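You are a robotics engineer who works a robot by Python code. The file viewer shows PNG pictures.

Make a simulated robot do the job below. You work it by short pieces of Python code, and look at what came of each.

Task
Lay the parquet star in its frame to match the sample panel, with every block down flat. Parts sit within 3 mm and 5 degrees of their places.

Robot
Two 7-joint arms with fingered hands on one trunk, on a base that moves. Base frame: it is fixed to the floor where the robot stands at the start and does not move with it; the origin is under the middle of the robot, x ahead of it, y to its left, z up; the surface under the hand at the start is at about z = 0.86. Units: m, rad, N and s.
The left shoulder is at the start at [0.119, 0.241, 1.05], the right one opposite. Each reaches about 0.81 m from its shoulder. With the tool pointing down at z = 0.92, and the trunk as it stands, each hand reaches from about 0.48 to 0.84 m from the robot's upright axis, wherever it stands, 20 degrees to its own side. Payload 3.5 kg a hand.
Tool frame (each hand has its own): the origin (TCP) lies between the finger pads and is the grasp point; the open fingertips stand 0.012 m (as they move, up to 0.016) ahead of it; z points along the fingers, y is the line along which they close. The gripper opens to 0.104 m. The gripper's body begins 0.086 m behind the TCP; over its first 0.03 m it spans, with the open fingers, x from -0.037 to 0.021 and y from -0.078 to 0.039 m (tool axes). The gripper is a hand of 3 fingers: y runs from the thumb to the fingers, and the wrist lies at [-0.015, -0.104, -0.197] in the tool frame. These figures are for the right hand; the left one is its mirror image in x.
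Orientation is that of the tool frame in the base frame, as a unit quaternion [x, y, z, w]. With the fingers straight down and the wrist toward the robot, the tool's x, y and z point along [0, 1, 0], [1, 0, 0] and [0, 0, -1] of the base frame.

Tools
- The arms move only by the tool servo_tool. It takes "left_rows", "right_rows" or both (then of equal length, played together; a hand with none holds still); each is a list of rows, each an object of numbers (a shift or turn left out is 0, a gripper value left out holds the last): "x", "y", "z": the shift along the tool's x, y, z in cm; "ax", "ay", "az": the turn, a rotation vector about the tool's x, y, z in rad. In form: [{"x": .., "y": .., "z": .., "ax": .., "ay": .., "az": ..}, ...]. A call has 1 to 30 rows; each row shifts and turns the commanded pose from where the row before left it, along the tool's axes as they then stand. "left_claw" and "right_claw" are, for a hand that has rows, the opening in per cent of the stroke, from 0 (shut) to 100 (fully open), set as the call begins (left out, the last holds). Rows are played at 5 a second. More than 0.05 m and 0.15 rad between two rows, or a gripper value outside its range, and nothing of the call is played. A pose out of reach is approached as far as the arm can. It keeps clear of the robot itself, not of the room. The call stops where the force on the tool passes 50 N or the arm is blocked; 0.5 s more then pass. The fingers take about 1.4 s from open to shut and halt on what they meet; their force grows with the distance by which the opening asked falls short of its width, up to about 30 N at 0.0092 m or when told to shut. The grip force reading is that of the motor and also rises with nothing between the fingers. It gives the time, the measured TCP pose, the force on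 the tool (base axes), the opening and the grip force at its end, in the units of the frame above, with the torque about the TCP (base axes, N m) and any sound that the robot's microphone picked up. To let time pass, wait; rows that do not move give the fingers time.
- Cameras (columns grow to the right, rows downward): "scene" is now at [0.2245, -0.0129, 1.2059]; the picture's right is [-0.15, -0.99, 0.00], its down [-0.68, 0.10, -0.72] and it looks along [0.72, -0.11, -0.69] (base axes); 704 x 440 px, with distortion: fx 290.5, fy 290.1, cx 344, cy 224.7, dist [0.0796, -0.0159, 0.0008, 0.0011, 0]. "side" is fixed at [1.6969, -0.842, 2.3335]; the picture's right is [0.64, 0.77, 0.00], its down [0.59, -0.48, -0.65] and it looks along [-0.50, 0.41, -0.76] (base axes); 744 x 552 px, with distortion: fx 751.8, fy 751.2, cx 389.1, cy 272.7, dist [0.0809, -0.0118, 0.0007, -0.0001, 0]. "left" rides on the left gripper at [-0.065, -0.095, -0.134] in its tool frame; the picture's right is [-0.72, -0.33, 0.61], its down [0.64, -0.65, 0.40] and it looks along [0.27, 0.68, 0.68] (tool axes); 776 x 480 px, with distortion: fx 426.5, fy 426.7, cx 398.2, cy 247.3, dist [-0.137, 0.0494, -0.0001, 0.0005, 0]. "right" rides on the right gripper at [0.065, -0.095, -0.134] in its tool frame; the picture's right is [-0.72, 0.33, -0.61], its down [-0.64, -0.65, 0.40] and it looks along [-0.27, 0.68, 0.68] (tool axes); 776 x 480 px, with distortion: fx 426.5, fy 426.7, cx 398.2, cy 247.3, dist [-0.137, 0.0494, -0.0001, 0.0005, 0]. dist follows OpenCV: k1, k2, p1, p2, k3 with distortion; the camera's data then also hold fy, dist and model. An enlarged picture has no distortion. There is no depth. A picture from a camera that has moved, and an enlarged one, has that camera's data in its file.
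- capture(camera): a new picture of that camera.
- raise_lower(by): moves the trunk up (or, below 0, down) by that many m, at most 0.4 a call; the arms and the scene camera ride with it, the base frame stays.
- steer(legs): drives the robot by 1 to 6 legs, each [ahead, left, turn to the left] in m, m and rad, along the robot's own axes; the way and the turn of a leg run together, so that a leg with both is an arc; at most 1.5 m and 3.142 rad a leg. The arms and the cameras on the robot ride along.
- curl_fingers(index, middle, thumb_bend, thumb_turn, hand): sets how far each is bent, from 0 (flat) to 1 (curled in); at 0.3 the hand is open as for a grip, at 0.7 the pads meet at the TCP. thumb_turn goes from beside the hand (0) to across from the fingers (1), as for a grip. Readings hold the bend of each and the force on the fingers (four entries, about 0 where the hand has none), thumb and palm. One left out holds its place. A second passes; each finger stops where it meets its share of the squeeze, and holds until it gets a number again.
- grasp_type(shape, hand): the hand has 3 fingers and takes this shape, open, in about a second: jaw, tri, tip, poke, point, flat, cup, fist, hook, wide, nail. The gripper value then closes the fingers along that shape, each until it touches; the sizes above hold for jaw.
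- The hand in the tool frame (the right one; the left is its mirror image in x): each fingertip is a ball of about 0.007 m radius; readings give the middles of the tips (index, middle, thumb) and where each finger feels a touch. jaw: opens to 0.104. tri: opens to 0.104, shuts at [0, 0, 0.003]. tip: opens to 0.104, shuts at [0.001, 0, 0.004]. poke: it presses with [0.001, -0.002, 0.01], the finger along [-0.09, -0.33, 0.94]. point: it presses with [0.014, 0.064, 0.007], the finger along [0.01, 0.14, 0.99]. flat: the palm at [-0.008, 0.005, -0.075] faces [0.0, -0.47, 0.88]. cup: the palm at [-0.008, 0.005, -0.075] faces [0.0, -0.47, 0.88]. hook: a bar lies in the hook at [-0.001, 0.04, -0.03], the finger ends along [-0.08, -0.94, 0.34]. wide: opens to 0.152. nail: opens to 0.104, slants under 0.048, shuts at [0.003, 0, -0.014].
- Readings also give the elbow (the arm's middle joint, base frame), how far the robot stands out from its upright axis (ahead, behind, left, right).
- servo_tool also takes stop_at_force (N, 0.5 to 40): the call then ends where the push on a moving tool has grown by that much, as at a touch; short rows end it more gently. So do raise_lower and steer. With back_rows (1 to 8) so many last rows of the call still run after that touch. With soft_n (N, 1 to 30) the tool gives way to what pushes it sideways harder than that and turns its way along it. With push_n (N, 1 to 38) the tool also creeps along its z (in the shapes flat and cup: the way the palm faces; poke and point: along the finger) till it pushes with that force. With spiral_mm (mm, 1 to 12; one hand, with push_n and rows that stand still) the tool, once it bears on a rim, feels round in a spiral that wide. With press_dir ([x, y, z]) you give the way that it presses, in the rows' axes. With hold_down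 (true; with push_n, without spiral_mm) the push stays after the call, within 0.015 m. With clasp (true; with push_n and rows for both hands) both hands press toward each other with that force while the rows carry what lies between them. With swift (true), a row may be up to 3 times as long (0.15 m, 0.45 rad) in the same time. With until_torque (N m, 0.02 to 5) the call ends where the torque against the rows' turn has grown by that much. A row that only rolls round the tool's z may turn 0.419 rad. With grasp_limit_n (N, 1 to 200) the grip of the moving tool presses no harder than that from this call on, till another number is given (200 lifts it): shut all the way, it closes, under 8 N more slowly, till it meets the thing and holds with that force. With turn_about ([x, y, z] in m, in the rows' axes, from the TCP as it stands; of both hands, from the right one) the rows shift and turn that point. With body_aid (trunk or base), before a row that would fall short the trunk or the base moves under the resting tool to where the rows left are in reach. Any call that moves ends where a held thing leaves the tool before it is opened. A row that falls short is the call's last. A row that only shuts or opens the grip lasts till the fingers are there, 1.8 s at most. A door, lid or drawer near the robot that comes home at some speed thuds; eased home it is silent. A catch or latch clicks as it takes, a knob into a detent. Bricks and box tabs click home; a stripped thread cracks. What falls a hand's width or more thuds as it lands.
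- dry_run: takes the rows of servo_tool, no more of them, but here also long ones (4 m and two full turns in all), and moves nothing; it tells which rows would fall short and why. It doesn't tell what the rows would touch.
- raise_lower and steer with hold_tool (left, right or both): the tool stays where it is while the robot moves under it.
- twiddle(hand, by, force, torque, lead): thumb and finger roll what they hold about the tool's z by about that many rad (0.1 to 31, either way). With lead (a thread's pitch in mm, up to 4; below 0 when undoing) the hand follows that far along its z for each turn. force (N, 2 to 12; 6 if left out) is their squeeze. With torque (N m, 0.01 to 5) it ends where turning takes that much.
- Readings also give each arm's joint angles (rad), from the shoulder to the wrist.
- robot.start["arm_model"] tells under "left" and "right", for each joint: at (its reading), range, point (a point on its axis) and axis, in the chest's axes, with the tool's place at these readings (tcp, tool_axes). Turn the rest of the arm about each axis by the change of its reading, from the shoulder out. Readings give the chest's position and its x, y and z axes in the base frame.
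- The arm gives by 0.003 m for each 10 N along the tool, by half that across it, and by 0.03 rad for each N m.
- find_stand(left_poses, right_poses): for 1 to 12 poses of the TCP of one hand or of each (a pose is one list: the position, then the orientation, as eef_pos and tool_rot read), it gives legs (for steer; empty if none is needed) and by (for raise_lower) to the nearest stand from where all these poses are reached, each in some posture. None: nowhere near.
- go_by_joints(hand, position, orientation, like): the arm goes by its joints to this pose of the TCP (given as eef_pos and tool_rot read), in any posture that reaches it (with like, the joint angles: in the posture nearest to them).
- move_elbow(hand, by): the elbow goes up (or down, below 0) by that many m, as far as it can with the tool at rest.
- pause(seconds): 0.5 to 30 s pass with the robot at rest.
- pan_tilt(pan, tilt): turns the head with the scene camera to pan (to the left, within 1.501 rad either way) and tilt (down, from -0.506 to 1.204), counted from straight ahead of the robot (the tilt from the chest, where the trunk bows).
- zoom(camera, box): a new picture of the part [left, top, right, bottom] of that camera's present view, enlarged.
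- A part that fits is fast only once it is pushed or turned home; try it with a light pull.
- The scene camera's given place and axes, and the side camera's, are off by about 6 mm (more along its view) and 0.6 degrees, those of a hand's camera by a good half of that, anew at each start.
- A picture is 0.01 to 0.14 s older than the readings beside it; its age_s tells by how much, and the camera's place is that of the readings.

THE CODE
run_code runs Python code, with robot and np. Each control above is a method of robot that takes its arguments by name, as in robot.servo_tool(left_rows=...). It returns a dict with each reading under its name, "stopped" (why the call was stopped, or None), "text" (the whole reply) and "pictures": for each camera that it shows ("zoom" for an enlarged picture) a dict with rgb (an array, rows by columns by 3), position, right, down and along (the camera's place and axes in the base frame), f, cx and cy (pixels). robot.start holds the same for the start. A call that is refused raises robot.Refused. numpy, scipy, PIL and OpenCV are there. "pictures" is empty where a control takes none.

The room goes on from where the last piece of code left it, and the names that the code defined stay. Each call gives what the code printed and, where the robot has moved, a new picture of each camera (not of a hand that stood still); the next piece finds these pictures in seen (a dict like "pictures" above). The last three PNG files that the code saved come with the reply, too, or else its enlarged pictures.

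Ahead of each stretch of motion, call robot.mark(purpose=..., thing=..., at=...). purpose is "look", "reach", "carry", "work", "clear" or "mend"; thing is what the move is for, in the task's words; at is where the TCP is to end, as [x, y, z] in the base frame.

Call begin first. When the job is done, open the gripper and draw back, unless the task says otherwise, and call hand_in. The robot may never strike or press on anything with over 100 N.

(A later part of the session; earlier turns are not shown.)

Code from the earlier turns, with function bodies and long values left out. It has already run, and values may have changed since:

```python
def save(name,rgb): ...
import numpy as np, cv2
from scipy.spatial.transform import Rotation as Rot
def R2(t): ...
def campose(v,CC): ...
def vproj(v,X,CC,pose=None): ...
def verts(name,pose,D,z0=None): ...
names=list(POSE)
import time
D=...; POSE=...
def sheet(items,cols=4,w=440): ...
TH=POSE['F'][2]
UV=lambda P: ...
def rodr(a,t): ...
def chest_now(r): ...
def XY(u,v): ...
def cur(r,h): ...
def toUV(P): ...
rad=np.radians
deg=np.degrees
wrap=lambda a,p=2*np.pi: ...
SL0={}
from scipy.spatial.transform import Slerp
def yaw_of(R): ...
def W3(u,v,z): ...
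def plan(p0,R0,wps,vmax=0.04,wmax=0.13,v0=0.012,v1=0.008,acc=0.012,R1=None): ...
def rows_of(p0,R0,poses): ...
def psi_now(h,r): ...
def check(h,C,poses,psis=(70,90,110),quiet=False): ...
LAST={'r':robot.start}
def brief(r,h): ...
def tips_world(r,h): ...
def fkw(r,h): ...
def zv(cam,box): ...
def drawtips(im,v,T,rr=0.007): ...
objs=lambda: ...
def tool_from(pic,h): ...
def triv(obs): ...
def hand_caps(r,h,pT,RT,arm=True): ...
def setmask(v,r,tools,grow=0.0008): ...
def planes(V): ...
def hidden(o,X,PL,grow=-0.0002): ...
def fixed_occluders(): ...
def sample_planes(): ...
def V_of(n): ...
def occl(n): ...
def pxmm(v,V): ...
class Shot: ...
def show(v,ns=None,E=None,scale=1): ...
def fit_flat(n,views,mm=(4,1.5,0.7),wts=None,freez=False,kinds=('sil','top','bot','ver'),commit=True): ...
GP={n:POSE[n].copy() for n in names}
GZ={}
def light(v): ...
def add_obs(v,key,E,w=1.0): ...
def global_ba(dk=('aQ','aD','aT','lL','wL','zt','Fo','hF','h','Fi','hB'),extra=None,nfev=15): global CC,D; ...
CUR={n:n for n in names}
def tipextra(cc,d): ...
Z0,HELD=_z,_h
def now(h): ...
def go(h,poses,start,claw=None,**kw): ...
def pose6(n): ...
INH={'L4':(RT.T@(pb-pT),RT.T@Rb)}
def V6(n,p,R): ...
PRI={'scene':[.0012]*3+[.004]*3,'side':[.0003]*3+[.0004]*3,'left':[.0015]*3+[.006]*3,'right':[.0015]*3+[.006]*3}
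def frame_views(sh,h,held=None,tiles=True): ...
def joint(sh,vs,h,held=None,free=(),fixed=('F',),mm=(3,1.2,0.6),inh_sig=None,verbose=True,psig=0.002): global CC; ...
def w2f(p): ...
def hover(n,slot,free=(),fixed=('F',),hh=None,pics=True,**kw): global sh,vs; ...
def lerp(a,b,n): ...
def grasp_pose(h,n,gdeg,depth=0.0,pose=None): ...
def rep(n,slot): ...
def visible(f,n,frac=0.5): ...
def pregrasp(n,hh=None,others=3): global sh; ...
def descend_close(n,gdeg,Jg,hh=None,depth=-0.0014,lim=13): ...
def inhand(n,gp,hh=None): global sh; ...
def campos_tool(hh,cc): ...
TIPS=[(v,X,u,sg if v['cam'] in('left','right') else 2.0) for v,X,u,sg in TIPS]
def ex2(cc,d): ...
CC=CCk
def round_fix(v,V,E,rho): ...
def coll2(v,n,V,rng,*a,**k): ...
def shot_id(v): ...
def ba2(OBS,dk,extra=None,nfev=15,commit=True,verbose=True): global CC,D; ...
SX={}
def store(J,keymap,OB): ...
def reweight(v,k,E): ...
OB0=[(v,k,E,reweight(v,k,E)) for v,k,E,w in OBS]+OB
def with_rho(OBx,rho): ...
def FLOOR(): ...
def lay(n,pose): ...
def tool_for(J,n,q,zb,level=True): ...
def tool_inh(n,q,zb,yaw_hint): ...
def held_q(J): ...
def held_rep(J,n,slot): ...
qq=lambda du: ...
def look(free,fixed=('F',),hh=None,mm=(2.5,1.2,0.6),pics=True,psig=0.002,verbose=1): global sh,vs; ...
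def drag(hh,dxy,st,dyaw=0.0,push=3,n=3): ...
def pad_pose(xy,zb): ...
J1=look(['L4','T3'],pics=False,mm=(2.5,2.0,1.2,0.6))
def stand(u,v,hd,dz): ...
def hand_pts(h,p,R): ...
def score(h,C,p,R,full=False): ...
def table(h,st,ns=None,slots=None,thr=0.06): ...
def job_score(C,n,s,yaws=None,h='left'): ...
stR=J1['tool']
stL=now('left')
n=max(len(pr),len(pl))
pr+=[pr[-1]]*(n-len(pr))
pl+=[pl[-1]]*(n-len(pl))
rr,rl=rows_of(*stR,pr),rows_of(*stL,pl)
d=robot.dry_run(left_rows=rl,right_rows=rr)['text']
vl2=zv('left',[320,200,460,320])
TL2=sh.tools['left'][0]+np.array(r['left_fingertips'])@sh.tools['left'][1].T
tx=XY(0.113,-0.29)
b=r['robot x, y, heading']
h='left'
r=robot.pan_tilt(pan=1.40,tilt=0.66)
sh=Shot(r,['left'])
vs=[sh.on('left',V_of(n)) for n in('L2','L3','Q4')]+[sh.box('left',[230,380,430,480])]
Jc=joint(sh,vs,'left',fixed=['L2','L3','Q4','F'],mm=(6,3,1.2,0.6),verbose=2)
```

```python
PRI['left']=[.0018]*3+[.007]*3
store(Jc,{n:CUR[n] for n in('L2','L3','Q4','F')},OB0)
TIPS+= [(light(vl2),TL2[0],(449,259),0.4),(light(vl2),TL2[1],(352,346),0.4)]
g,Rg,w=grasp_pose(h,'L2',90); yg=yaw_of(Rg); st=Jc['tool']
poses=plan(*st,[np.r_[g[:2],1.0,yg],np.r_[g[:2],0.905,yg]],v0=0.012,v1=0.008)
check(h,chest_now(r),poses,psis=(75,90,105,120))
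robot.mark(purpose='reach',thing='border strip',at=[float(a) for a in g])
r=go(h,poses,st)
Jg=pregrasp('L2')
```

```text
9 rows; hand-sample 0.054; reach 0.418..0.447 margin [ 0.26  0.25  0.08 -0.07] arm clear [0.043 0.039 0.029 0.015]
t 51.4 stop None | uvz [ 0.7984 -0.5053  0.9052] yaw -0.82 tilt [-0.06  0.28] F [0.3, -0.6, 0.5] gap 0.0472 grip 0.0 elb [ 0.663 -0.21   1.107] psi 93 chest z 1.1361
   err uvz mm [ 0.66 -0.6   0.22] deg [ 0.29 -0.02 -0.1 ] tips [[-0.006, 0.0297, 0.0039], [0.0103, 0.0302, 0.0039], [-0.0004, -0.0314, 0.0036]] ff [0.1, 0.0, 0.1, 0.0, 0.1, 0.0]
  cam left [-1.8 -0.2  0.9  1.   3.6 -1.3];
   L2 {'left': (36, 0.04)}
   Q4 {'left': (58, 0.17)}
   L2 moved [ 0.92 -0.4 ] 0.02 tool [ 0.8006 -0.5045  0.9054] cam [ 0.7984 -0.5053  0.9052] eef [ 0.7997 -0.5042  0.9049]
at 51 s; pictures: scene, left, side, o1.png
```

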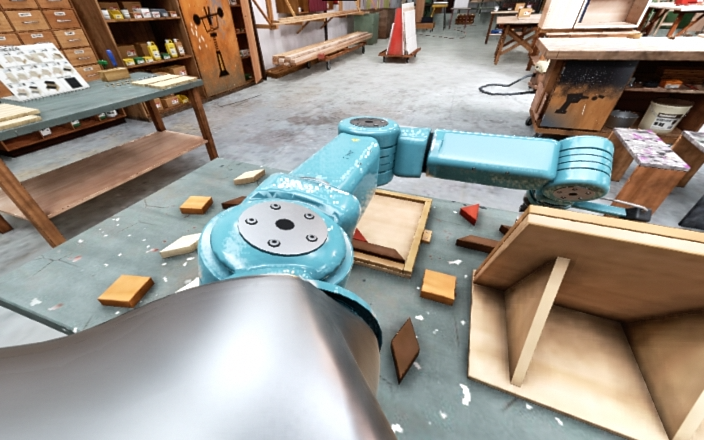

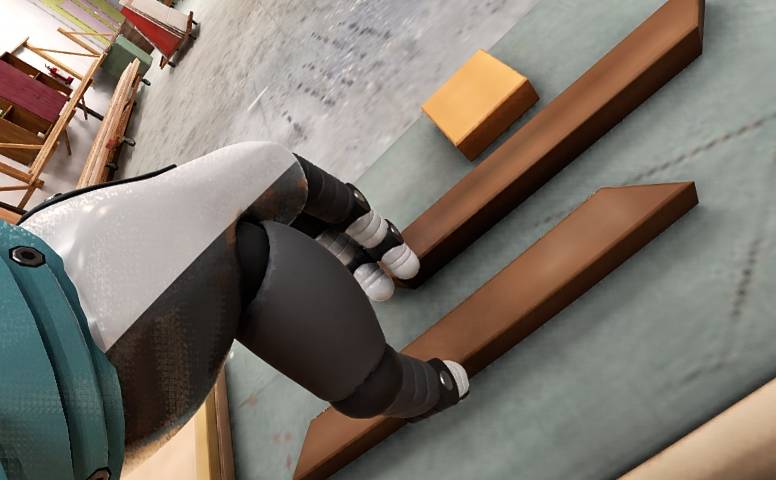

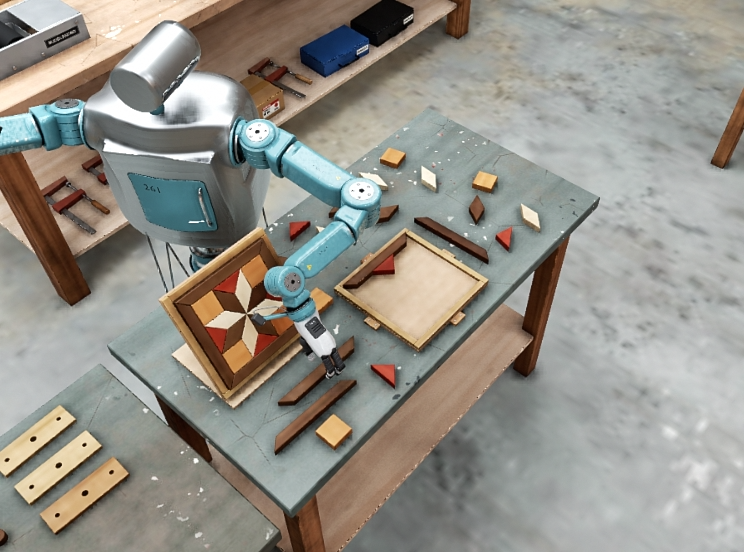

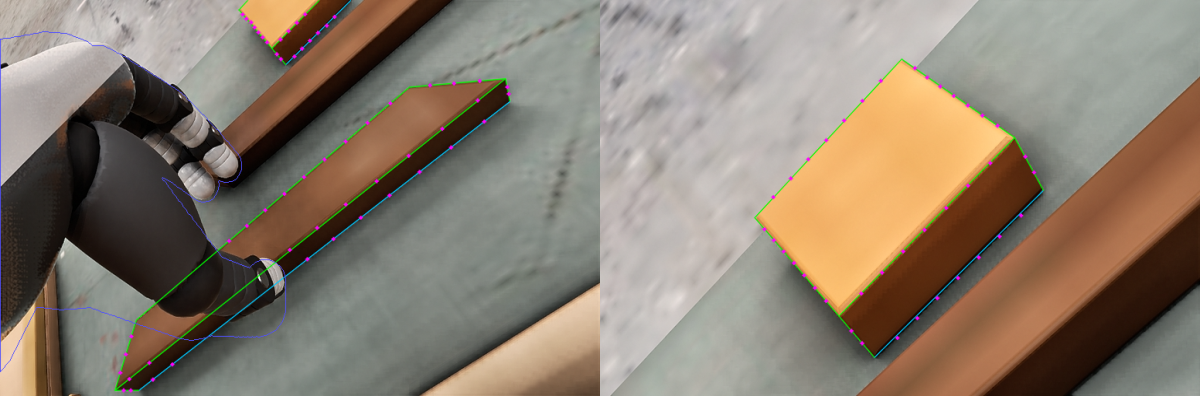

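```python
def rel_now(n,hh=None,store_it=True):
    """tool pose against the resting block n (and its resting neighbours)"""
    global sh
    hh=hh or h; sh=Shot(LAST['r'],[hh]); f=sh.full[hh]
    st=[m for m in names if m not in(n,'F') and m not in Z0 and m not in HELD and visible(f,m)]
    st=sorted(st,key=lambda m:np.linalg.norm(POSE[m][:2]-POSE[n][:2]))[:1]
    vs=[sh.on(hh,V_of(m)) for m in [n]+st]+[sh.on('side',V_of(n),margin=1.5)]*0
    return joint(sh,vs,hh,fixed=[n]+st,mm=(2.5,0.8),verbose=False)
def descend(n,gdeg,Jg,zin,hh=None):
    hh=hh or h; g,Rg,w=grasp_pose(hh,n,gdeg,D['h']-0.0006-zin); st=Jg['tool']; dz=st[0][2]-g[2]
    fr=[0.3,0.62,0.85,0.96,1.0] if dz<0.035 else [0.2,0.45,0.7,0.87,0.96,1.0]
    sl=Slerp([0,1],Rot.from_matrix([st[1],Rg])); poses=[]
    for t in fr:
        k=min(1,t*1.7); poses.append((np.r_[st[0][:2]+(g-st[0])[:2]*k,st[0][2]-dz*t],sl(k).as_matrix()))
    rr=go(hh,poses,st); Jr=rel_now(n,hh); e=Rg.T@(Jr['tool'][0]-g)
    print('   at grip: off in tool xyz mm',(e*1000).round(2),'yaw %.2f'%deg(wrap(yaw_of(Jr['tool'][1])-yaw_of(Rg))))
    return (g,Rg),Jr
def close(hh=None,lim=14,fix=None):
    hh=hh or h; rows=[{}]
    if fix is not None:
        rr=robot.servo_tool(**{hh+'_rows':[dict(x=float(fix[0]*100),y=float(fix[1]*100),z=float(fix[2]*100))]})
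    rr=robot.servo_tool(**{hh+'_rows':rows,hh+'_claw':0},grasp_limit_n=lim); LAST['r']=rr
    print('  closed t',rr['time'],'gap',rr[hh+'_finger_gap'],'grip',rr[hh+'_grasp_force'],'ff',rr[hh+'_finger forces'],'F',rr[hh+'_contact_force'],'\n   tips',rr[hh+'_fingertips'],'touch',rr.get(hh+'_touch'))
    return rr
gp,Jr=descend('L2',90,Jg,0.0185)
e=gp[1].T@(Jr['tool'][0]-gp[0])
if abs(e[2])<0.0018:
    r=close(lim=16); Jg=inhand('L2',gp)
```

```text
t 52.8 stop None | uvz [ 0.7948 -0.5067  0.8783] yaw -0.33 tilt [0.02 0.21] F [-0.4, -0.1, -0.2] gap 0.0472 grip 0.0 elb [ 0.66  -0.213  1.095] psi 92 chest z 1.1361
   err uvz mm [-3.87 -1.6  -0.61] deg [0.21 0.05 0.38] tips [[-0.006, 0.0297, 0.0039], [0.0103, 0.0302, 0.0039], [-0.0004, -0.0314, 0.0036]] ff [0.1, 0.0, 0.1, 0.0, 0.0, 0.0]
   at grip: off in tool xyz mm [-0.65 -1.27 -0.24] yaw 0.20
  closed t 54.7 gap 0.02 grip 15.6 ff [9.7, 5.4, 0.0, 0.1, 15.0, 0.0] F [-0.4, 0.4, 0.1] 
   tips [[-0.0047, 0.0148, 0.0037], [0.0124, 0.0147, 0.0038], [0.0002, -0.0198, 0.0028]] touch [[-0.0052, 0.0103, 0.0046], [0.0116, 0.0097, 0.0036], [0.0001, -0.0156, 0.0035]]
L2 moved mm [-4.29 -0.26] deg 1.57  pts [30] med mm [0.09]
  cam left [-2.3 -0.8  0.4  0.3  2.9  0.9];
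   L2 {'left': (28, 0.04)}
   in-hand change [-0.2   0.31  0.51] [ 0.42  0.09 -0.03]
   in hand [ 1.7 -1.3 18.1] block z 0.6 tilt [0.52 0.07] tool [ 0.7964 -0.5055  0.8791] planned [ 0.7986 -0.5051  0.8789]
at 55 s; pictures: scene, left, side, o1.png
```

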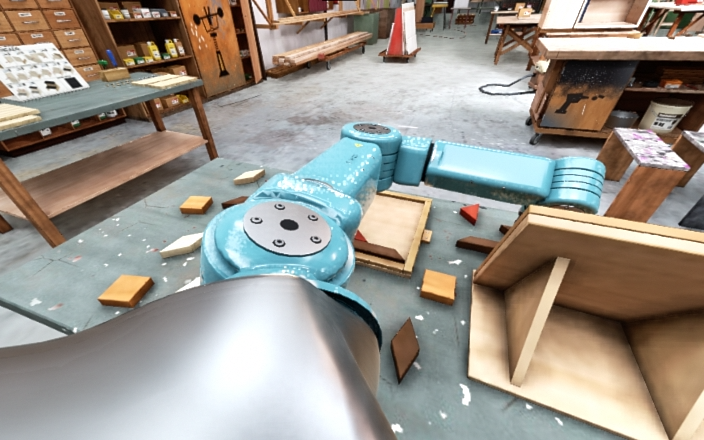

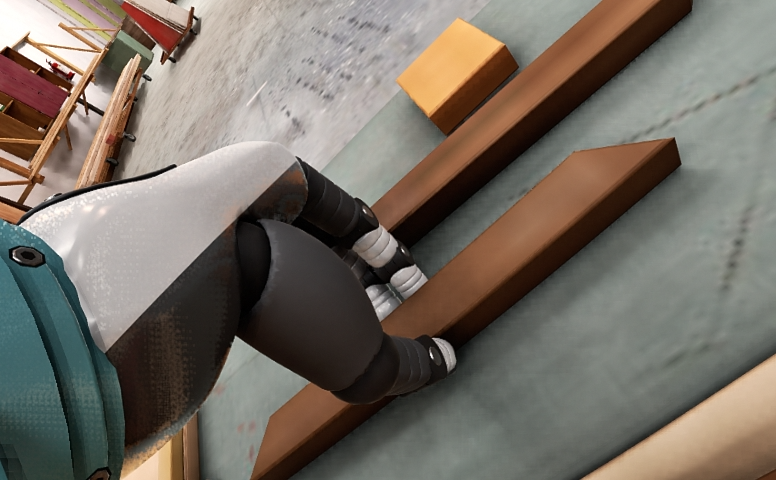

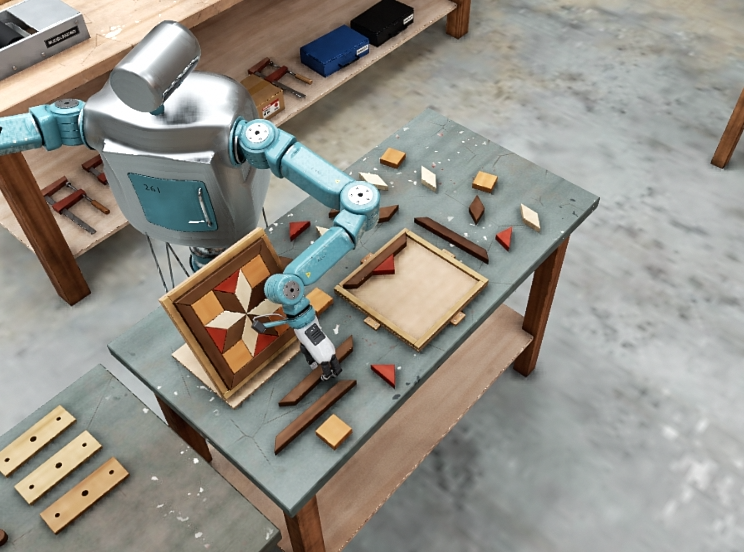

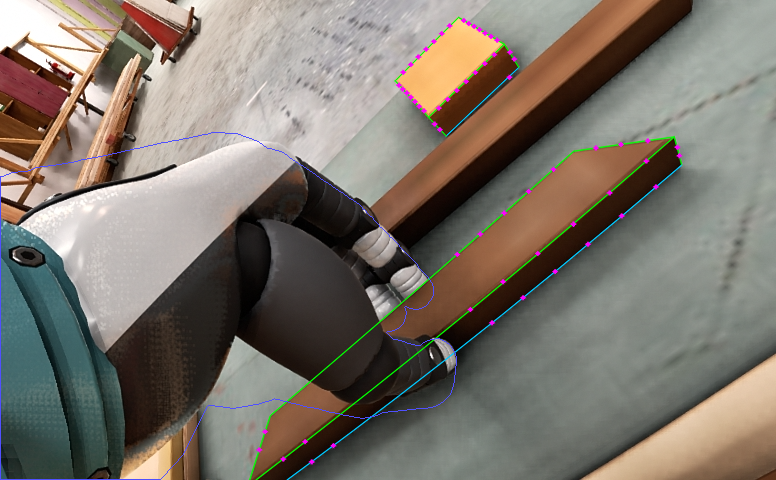

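```python
eL=D['Fi']/2-D['wL']/2
st=Jg['tool']; y0=yaw_of(st[1])
hp,hR=tool_inh('L2',[0.008,eL-0.001,SL0['Lleft'][2]],0.0155,TH-np.pi/2); yS=yaw_of(hR)
poses=plan(*st,[np.r_[st[0][:2],0.93,y0],np.r_[W3(0.80,-0.40,0.945),y0-rad(12)],np.r_[hp[:2],0.95,yS],np.r_[hp,yS]],v0=0.006,v1=0.006,acc=0.010,R1=hR)
check(h,chest_now(r),poses,psis=(60,75,90,105))
print(robot.dry_run(left_rows=rows_of(*st,poses))['text'][:300])
robot.mark(purpose='carry',thing='border strip',at=[float(hp[0]),float(hp[1]),float(hp[2]-0.01)])
r=go(h,poses,st)
PRI['scene']=[.003]*3+[.006]*3
def frame_views(sh,h,held=None,tiles=True,scene=False):
    VF=V_of('F')[:4]; VF=np.vstack([VF,VF+[0,0,0.012],VF-[0,0,0.02]]); vs=[]
    if scene: vs.append(sh.on('scene',VF,margin=1.03))
    vs.append(sh.on('side',VF,margin=1.03))
    if h:
        f=sh.full[h]; g=np.array([[a,b] for a in np.linspace(-.137,.137,15) for b in np.linspace(-.137,.137,15)])@R2(POSE['F'][2]).T+POSE['F'][:2]
        g=np.c_[g,np.full(len(g),D['zt']+0.024)]; o,Rc=campose(f,CC); g=g[((g-o)@Rc[2])>0.5*np.linalg.norm(g-o,axis=1)]
        uv=vproj(f,g,CC); uv=uv[(uv>0).all(1)&(uv[:,0]<775)&(uv[:,1]<479)]; uv=uv[~f['mask'][uv[:,1].astype(int),uv[:,0].astype(int)]]
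        for l,t in((0,0),(388,0),(0,240),(388,240)):
            if ((uv[:,0]>=l)&(uv[:,0]<l+388)&(uv[:,1]>=t)&(uv[:,1]<t+240)).sum()>=3: vs.append(sh.box(h,[l,t,l+388,t+240]))
        if held and held[0]!='L': vs.append(sh.on(h,V_of(held),margin=1.3))
    return vs
J=hover('L2','Lleft',free=['L4','T3'],verbose=2,psig=0.0004)
```

```text
19 rows; hand-sample 0.043; reach 0.355..0.532 margin [-1.72 -1.44 -0.36  0.03] arm clear [0.033 0.033 0.03  0.019]
every row is in reach
left fingertips at the last pose, as now bent (base frame): [[0.792, 0.05, 0.902], [0.809, 0.053, 0.902], [0.792, 0.085, 0.903]]
t 59.0 stop None | uvz [ 0.7935 -0.0673  0.9076] yaw -91.02 tilt [0.   0.57] F [-0.2, 0.1, -0.9] gap 0.0189 grip 15.7 elb [0.532 0.01  1.119] psi 90 chest z 1.137
   err uvz mm [-1.46 -0.22  1.72] deg [ 0.45 -0.39  0.11] tips [[-0.006, 0.0134, 0.0042], [0.0114, 0.0156, 0.0039], [0.0013, -0.02, 0.0026]] ff [8.8, 6.4, 0.0, 0.0, 15.3, 0.0]
  cam left [-0.5  2.5  0.5  1.2  3.7  0.7];  cam side [-0.  -0.1  0.2 -0.1  0.2 -0.1];
   F {'side': (96, 0.21), 'left': (55, 0.11)}
   L4 {'side': (46, 0.1), 'left': (17, 0.05)}
   T3 {'side': (35, 0.27), 'left': (34, 0.15)}
   L2 {'side': (22, 0.55), 'left': (13, 0.09)}
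   in-hand change [-1.46  2.32  1.61] [0.48 1.59 1.08]
   held vs slot: du,dv mm [ 6.7  -1.42] dyaw -1.13 bottom over floor mm [10.4 10.8 17.2 18.5] tilt [-1.94 -0.92] inh [ 0.2  1.  19.7]
   tool uvz [ 0.7951 -0.0661  0.9063] yaw -91.17
at 59 s; pictures: scene, left, side, o1.png, o2.png
```

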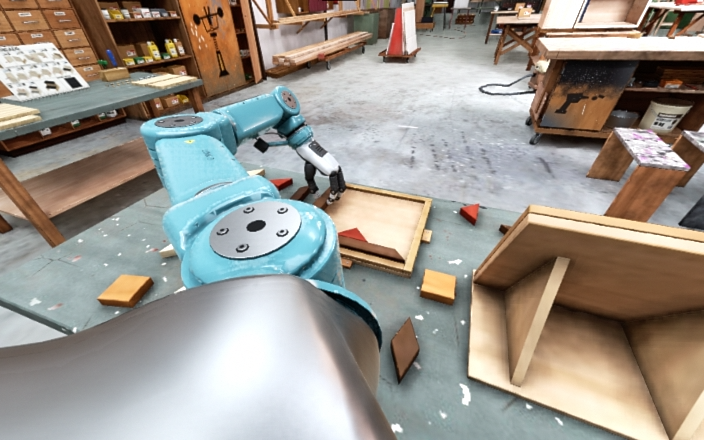

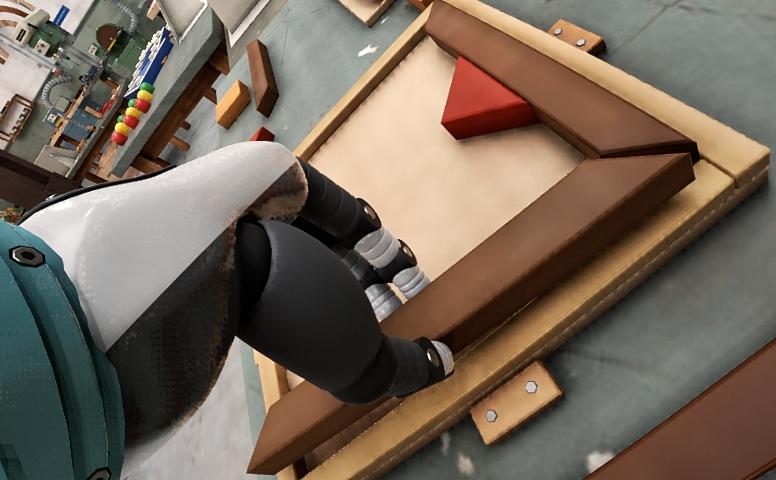

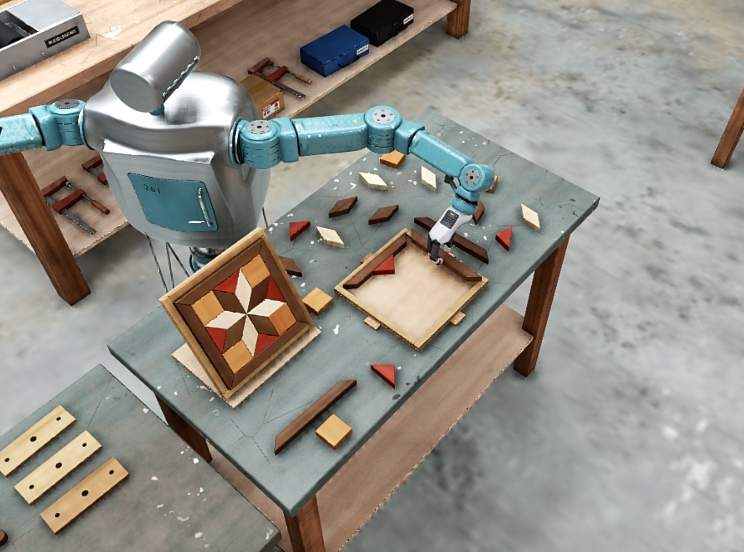

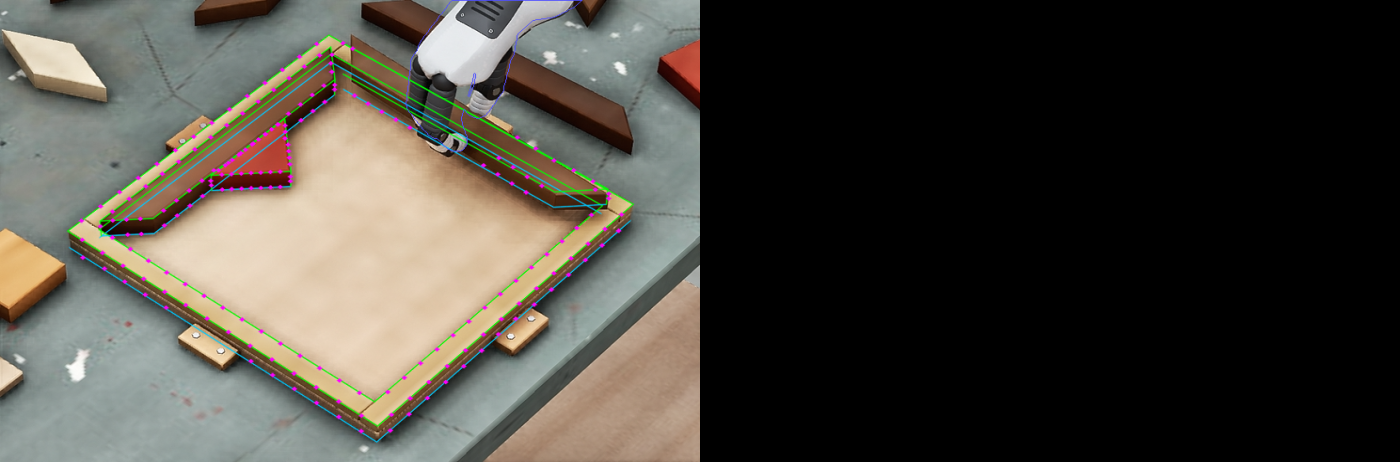

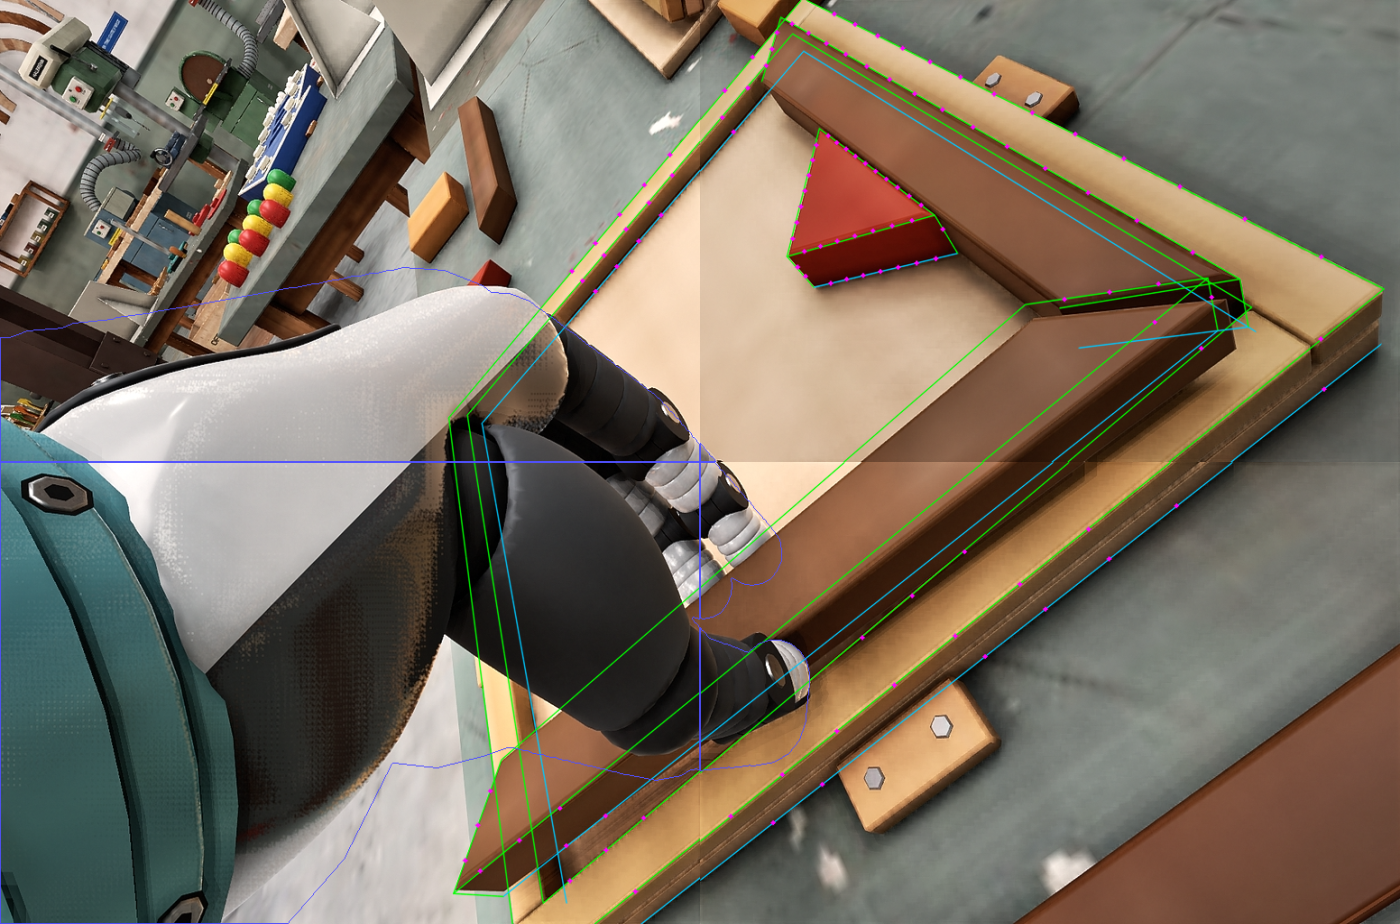

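```python
lib6=r'''
def vis_edges(name,V,o):
    out=[]
    def facing(a,b):
        d=V[b]-V[a]; p=(np.array([d[1],-d[0]])@(o-V[a])[:2])/np.linalg.norm(d[:2]); return p/np.hypot(p,o[2]-V[a][2])
    n=4 if name=='F' else len(V)//2
    f=[facing(i,(i+1)%n) for i in range(n)]
    for i in range(n):
        j=(i+1)%n
        if f[i]<0.0: out.append((i,j,'sil'))
        elif f[i]>0.11: out+= [(i,j,'top'),(n+i,n+j,'bot')]
        if f[i]*f[i-1]<0 and name!='F' and max(f[i],f[i-1])>0.11: out.append((i,n+i,'ver'))
    if name=='F':
        for i in range(4):
            j=(i+1)%4; g=facing(8+i,8+j)
            if g>0: out.append((8+i,8+j,'sil'))
            elif g<-0.18: out+=[(8+i,8+j,'top'),(12+i,12+j,'bot')]
    return out
def grad_imgs(v,s):
    key=('g',round(s,1))
    if key not in v:
        I=np.log(v['rgb'].astype(np.float32)+25); I=cv2.GaussianBlur(I,(0,0),s)
        v[key]=(cv2.Sobel(I,cv2.CV_32F,1,0,ksize=3)*s/8,cv2.Sobel(I,cv2.CV_32F,0,1,ksize=3)*s/8)
    return v[key]
def coarse(n,views,mkV,sig,cc=None,N=250,its=(1.6,1.6,1.2,1.0,0.7,0.5,0.4),seed=0,x0=None):
    """cross-entropy search on oriented gradients; mkV(x)-> vertices"""
    cc=cc or CC; rs=np.random.RandomState(seed); sig=np.array(sig,float); mu=np.zeros(len(sig)) if x0 is None else np.array(x0,float); Cv=np.diag(sig**2); PL=occl(n)
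    for bl in its:
        X=rs.multivariate_normal(mu,Cv,N); X[0]=mu; Vs=np.array([mkV(x) for x in X]); V=mkV(mu); S=-0.15*((X/sig)**2).sum(1)*0.2
        for v in views:
            cp=campose(v,cc); H,W=v['rgb'].shape[:2]; k=v['f']/np.linalg.norm(V.mean(0)-cp[0])/1000; gx,gy=grad_imgs(v,max(0.8,bl*k))
            I=[];Jx=[];T=[];Wt=[]
            for i,j,kind in vis_edges(n,V,cp[0]):
                L=np.linalg.norm(V[j]-V[i]); m=int(np.clip(L/0.006,3,14))
                for t in np.linspace(0.1,0.9,m): I.append(i);Jx.append(j);T.append(t);Wt.append({'sil':1,'top':0.7,'bot':0.5,'ver':0.6}[kind])
            I,Jx,T,Wt=map(np.array,(I,Jx,T,Wt)); P=V[I]+T[:,None]*(V[Jx]-V[I]); uv=vproj(v,P,cc,cp)
            ok=(uv>3).all(1)&(uv[:,0]<W-4)&(uv[:,1]<H-4)&~hidden(cp[0],P+[0,0,0.0005],PL); ok[ok]=~v['mask'][uv[ok,1].astype(int),uv[ok,0].astype(int)]
            if ok.sum()<3: continue
            I,Jx,T,Wt=I[ok],Jx[ok],T[ok],Wt[ok]; d=vproj(v,P[ok]+0.02*(V[Jx]-V[I]),cc,cp)-uv[ok]; d/=np.linalg.norm(d,axis=1)[:,None]
            U=vproj(v,(Vs[:,I]+T[None,:,None]*(Vs[:,Jx]-Vs[:,I])).reshape(-1,3),cc,cp).reshape(N,-1,2).astype(np.float32)
            a=cv2.remap(gx,U[...,0],U[...,1],cv2.INTER_LINEAR); b=cv2.remap(gy,U[...,0],U[...,1],cv2.INTER_LINEAR)
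            gn=np.linalg.norm(-a*d[None,:,1:2]+b*d[None,:,0:1],axis=2); gt=np.linalg.norm(a*d[None,:,0:1]+b*d[None,:,1:2],axis=2)
            S=S+(np.tanh(np.maximum(gn-gt,0)/0.15)*Wt).sum(1)
        o=np.argsort(-S); E=X[o[:N//8]]; mu=E.mean(0); Cv=np.cov(E.T)*1.3+np.diag((sig*0.04)**2); best=(S[o[0]],X[o[0]])
    return best[1],best[0]
def coarse_held(n,sh,hh,views,cc=None,tool=None,sig=(.0012,.0015,.0012,.04,.04,.04)):
    pT,RT=tool or sh.tools[hh]; p0,R0=INH[n]; c=np.array([0,-0.002,0.004])
    def inh(x): Q=rodr(x[3:]/(np.linalg.norm(x[3:])+1e-12),np.linalg.norm(x[3:])); return c+Q@(p0-c)+x[:3],Q@R0
    def mk(x): p,R=inh(x); return V6(n,pT+RT@p,RT@R)
    x,s=max((coarse(n,views,mk,sig,cc,seed=k) for k in range(3)),key=lambda a:a[1])
    print('   coarse',(x[:3]*1000).round(1),deg(x[3:]).round(1),'score %.1f'%s); INH[n]=inh(x); HELD[n]=mk(x)
def laid(): return [n for n in Z0 if n not in HELD]
def hover(n,slot,hh=None,pics=True,psig=0.0004,verbose=1,free=None,search=True,**kw):
    global sh,vs
    hh=hh or h; sh=Shot(LAST['r'],[hh]); pT,RT=sh.tools[hh]; HELD[n]=V6(n,pT+RT@INH[n][0],RT@INH[n][1])
    vs=frame_views(sh,hh,n); free=laid() if free is None else free
    if search:
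        Jf=joint(sh,vs,hh,fixed=['F']+laid(),mm=(3,1.2),verbose=False)
        coarse_held(n,sh,hh,[sh.full[hh],vs[0]],Jf['cc'],Jf['tool'])
    J=joint(sh,vs,hh,n,free=free,fixed=['F']+[m for m in laid() if m not in free],psig=psig,verbose=verbose,**kw); held_rep(J,n,slot); INH[n]=J['inh']
    if pics: save('o1.png',sheet(J['ims'],2,700))
    return J
'''
open('lib6.py','w').write(lib6); exec(lib6)
INH['L2']=Jg['inh']; POSE['L4']=GP['L4f'].copy(); POSE['T3']=GP['T3f'].copy(); t0=time.time()
J=hover('L2','Lleft',verbose=2); print(time.time()-t0); rep('L4','Lnear'); rep('T3','Tnear')
```

```text
coarse [ 0.6 -0.3  0.7] [-0.4  0.1  3.7] score 51.2
  cam left [-1.8  2.7  0.1  1.1  7.1  0.5];  cam side [ 0.  -0.1  0.2 -0.1  0.2 -0.1];
   F {'side': (97, 0.23), 'left': (54, 0.12)}
   L4 {'side': (46, 0.12), 'left': (39, 0.11)}
   T3 {'side': (35, 0.29), 'left': (35, 0.15)}
   L2 {'side': (34, 0.1), 'left': (28, 0.08)}
   in-hand change [-0.38 -0.2   0.22] [ 0.21  0.12 -0.1 ]
   held vs slot: du,dv mm [8.91 1.48] dyaw -3.66 bottom over floor mm [14.9 14.8 16.1 16.5] tilt [-0.42 -0.46] inh [ 1.9 -1.6 19.1]
   tool uvz [ 0.7956 -0.0659  0.9069] yaw -91.24
16.92344307899475
L4 Lnear du,dv [-0.19 -0.27] dyaw 0.03
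T3 Tnear du,dv [0.05 1.44] dyaw 0.34
at 59 s; pictures: o1.png
```

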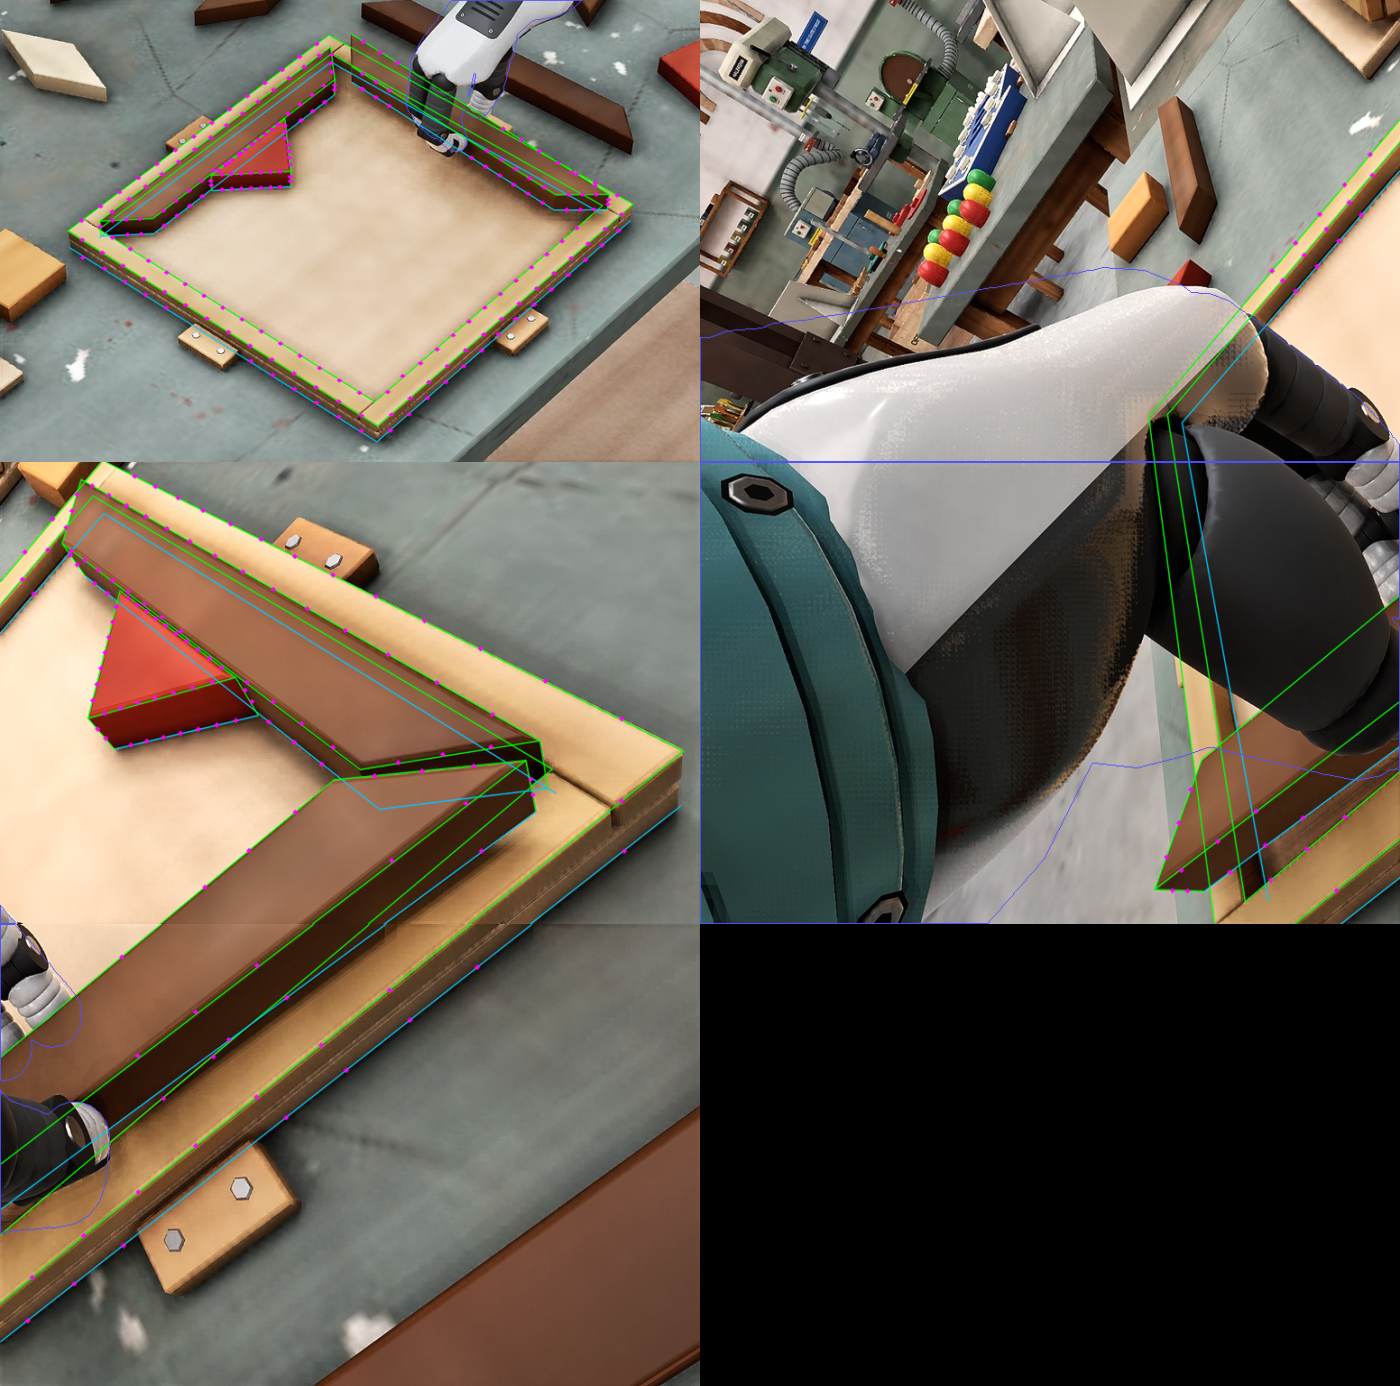

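```python
lib7=r'''
_verts=verts
def verts(name,pose,D,z0=None):
    if name!='F': return _verts(name,pose,D,z0)
    sq=np.array([[1,1],[-1,1],[-1,-1],[1,-1]])/2.@np.eye(2); R=R2(pose[2]).T; e=np.ones((4,1)); zt=D['zt']
    return np.vstack([np.c_[sq*D[a]@R+pose[:2],e*(zt+D[b])] for a,b in(('Fo','hF'),('Fob','hob'),('Fi','hFi'),('Fib','hB'),('Fot','hot'),('Fit','hit'))])
_vis=vis_edges
def remapF(e): 
    i,j,k=e[:3]
    if k=='top' and i<16: s=16 if i<4 else 12; return (i+s,j+s)+tuple(e[2:])
    return e
def vis_edges(name,V,o):
    E=_vis(name,V,o); return [remapF(e) for e in E] if name=='F' else E
'''
lib7=lib7.replace("/2.@np.eye(2)","/2.")
open('lib7.py','w').write(lib7); exec(lib7)
D.update(Fob=D['Fo'],hob=0.0,hFi=D['hF'],Fib=D['Fi'],Fot=D['Fo'],hot=D['hF'],Fit=D['Fi'],hit=D['hF'])
store(J,{'F':'F','L4':'L4f','T3':'T3f'},OB0)
OB0=[(v,k,[remapF(e) for e in E] if k=='F' else E,w) for v,k,E,w in OB0]
dk=('aQ','aD','aT','lL','wL','zt','Fo','hF','h','Fi','hB','hL','Fob','hob','hFi','Fib','Fot','hot','Fit','hit')
def ex3(cc,d):
    return np.r_[ex2(cc,d),(d['Fob']-d['Fo'])/.001,d['hob']/.001,(d['hFi']-d['hF'])/.0007,(d['Fib']-d['Fi'])/.001,(d['Fot']-d['Fo'])/.001,(d['hot']-d['hF'])/.001,(d['Fit']-d['Fi'])/.001,(d['hit']-d['hF'])/.001]
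cl0=campos_tool('left',CC)
x=ba2(OB0,dk,extra=ex3)
for n in names:
    if n not in HELD: POSE[n]=GP[CUR[n]].copy()
for n in Z0: Z0[n]=D['hL']
print('left cam shift',(campos_tool('left',CC)-cl0)*1000,POSE['F']); rep('L4','Lnear'); rep('T3','Tnear')
print({k[0]+str(i):(a*1000).round(1) for i,(k,a) in enumerate(SX.items()) if k[0]!='side'})
```

```text
scene [ 0.5  4.3  6.9  5.3 -2.7  9.4] +- [0.6 0.5 0.5 0.7 0.9 0.9]
side [ 2.3 -2.   6.3 -4.6 -3.3  0.1] +- [1.4 0.8 1.8 0.3 0.7 0.7]
left [-2.8  3.6 -6.  -1.4  4.4  2.3] +- [0.4 0.3 0.5 1.5 1.6 1.7]
right [-3.1 -1.3  0.6  6.  -0.1  1.1] +- [0.4 0.3 0.1 1.4 1.5 1.5]
{'aQ': 55.27, 'aD': 55.1, 'aT': 54.75, 'lL': 216.02, 'wL': 25.33, 'h': 18.2, 'zt': 860.32, 'Fo': 274.02, 'Fi': 244.68, 'hF': 20.71, 'hB': 11.24, 'hL': 11.98, 'Fob': 273.66, 'hob': 0.78, 'hFi': 20.9, 'Fib': 243.47, 'Fot': 273.13, 'hot': 19.46, 'Fit': 244.01, 'hit': 20.02} cost 1300.7 3248 its 6
left cam shift [0.8571 0.0884 0.581 ] [ 0.8063 -0.0427  0.1661]
L4 Lnear du,dv [-0.38 -0.36] dyaw 0.02
T3 Tnear du,dv [-0.28  1.38] dyaw 0.43
{'left0': array([ 0.2, -1.1, -0.5, -1.5,  2. ,  1.4]), 'right1': array([-0.4, -0.2, -0.7,  0. ,  1.2, -0.2]), 'right2': array([ 0.5,  0.4, -0.2,  1.7,  0.8,  0.9]), 'right3': array([-0.8,  1.4, -0.7, -3. ,  1.8,  0.7]), 'scene4': array([-0. ,  0.1, -0.2, -0.1, -0.4,  0.2]), 'scene5': array([ 0.1,  0. ,  0.2, -0.1, -1. ,  0.1]), 'scene6': array([-0.1,  0.2,  0.4,  0.4, -0.2,  0.1]), 'left8': array([-0.2,  1.2,  0.1, -0.8,  2.3,  0.4]), 'left9': array([-0.4,  0.4,  0.3,  1. , -0.6, -0. ]), 'right10': array([ 1.4, -0.2, -0.9, -1.1, -0.2, -0.5]), 'scene11': array([-0.3, -0.2, -0. , -0.3, -0.2,  0.1])}
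at 59 s; pictures: none, as the robot has not moved
```

```python
FI=0.2434; eL=FI/2-D['wL']/2
INH['L2']=(INH['L2'][0]+(campos_tool('left',CC)-cl0),INH['L2'][1])
J=joint(sh,vs,h,'L2',free=laid(),psig=0.0003,verbose=2); held_rep(J,'L2','Lleft'); INH['L2']=J['inh']
th=SL0['Lleft'][2]
a=tool_for(J,'L2',[0.005,eL-0.0005,th],0.015); b=tool_for(J,'L2',[0.0004,eL-0.0011,th],0.0118)
poses=lerp(J['tool'],a,2)+lerp(a,b,2)+[b]
r=go(h,poses,J['tool'],stop_at_force=3)
J=hover('L2','Lleft',search=False,psig=0.0003)
```

```text
cam left [-0.8  1.3 -0.2 -1.   3.8  0.4];  cam side [-0.  -0.1  0.2 -0.1  0.1 -0.1];
   F {'side': (97, 0.14), 'left': (54, 0.1)}
   L4 {'side': (46, 0.1), 'left': (38, 0.1)}
   T3 {'side': (35, 0.25), 'left': (35, 0.13)}
   L2 {'side': (34, 0.1), 'left': (28, 0.09)}
   in-hand change [-0.56  0.03 -0.16] [-0.01 -0.17  0.17]
   held vs slot: du,dv mm [8.67 1.37] dyaw -3.66 bottom over floor mm [14.8 14.8 16.1 16.4] tilt [-0.41 -0.42] inh [ 2.2 -1.5 19.5]
   tool uvz [ 0.7945 -0.0662  0.9073] yaw -91.09
t 60.2 stop None | uvz [ 0.7849 -0.0688  0.9027] yaw -87.58 tilt [-0.55  0.26] F [-0.3, 0.4, -0.6] gap 0.0191 grip 16.2 elb [0.515 0.02  1.115] psi 90 chest z 1.137
   err uvz mm [-1.6  -0.52 -0.86] deg [-0.27 -0.26 -0.15] tips [[-0.006, 0.0134, 0.0042], [0.0114, 0.0156, 0.0039], [0.0004, -0.0196, 0.0016]] ff [8.8, 6.5, 0.0, 0.0, 15.6, 0.1]
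  cam left [-1.4  0.7 -0.4 -0.8  2.1  0.2];  cam side [-0.  -0.1  0.1 -0.   0.1 -0.2];
   F {'side': (102, 0.19), 'left': (55, 0.09)}
   L2 {'side': (35, 0.14), 'left': (29, 0.09)}
   in-hand change [0.02 0.15 0.03] [ 0.56  0.18 -0.32]
   held vs slot: du,dv mm [ 0.03 -0.86] dyaw 0.15 bottom over floor mm [10.9 10.9 11.9 12.2] tilt [-0.3  -0.38] inh [ 2.2 -1.4 19.5]
   tool uvz [ 0.786  -0.0682  0.9033] yaw -87.61
at 60 s; pictures: scene, left, side, o1.png
```

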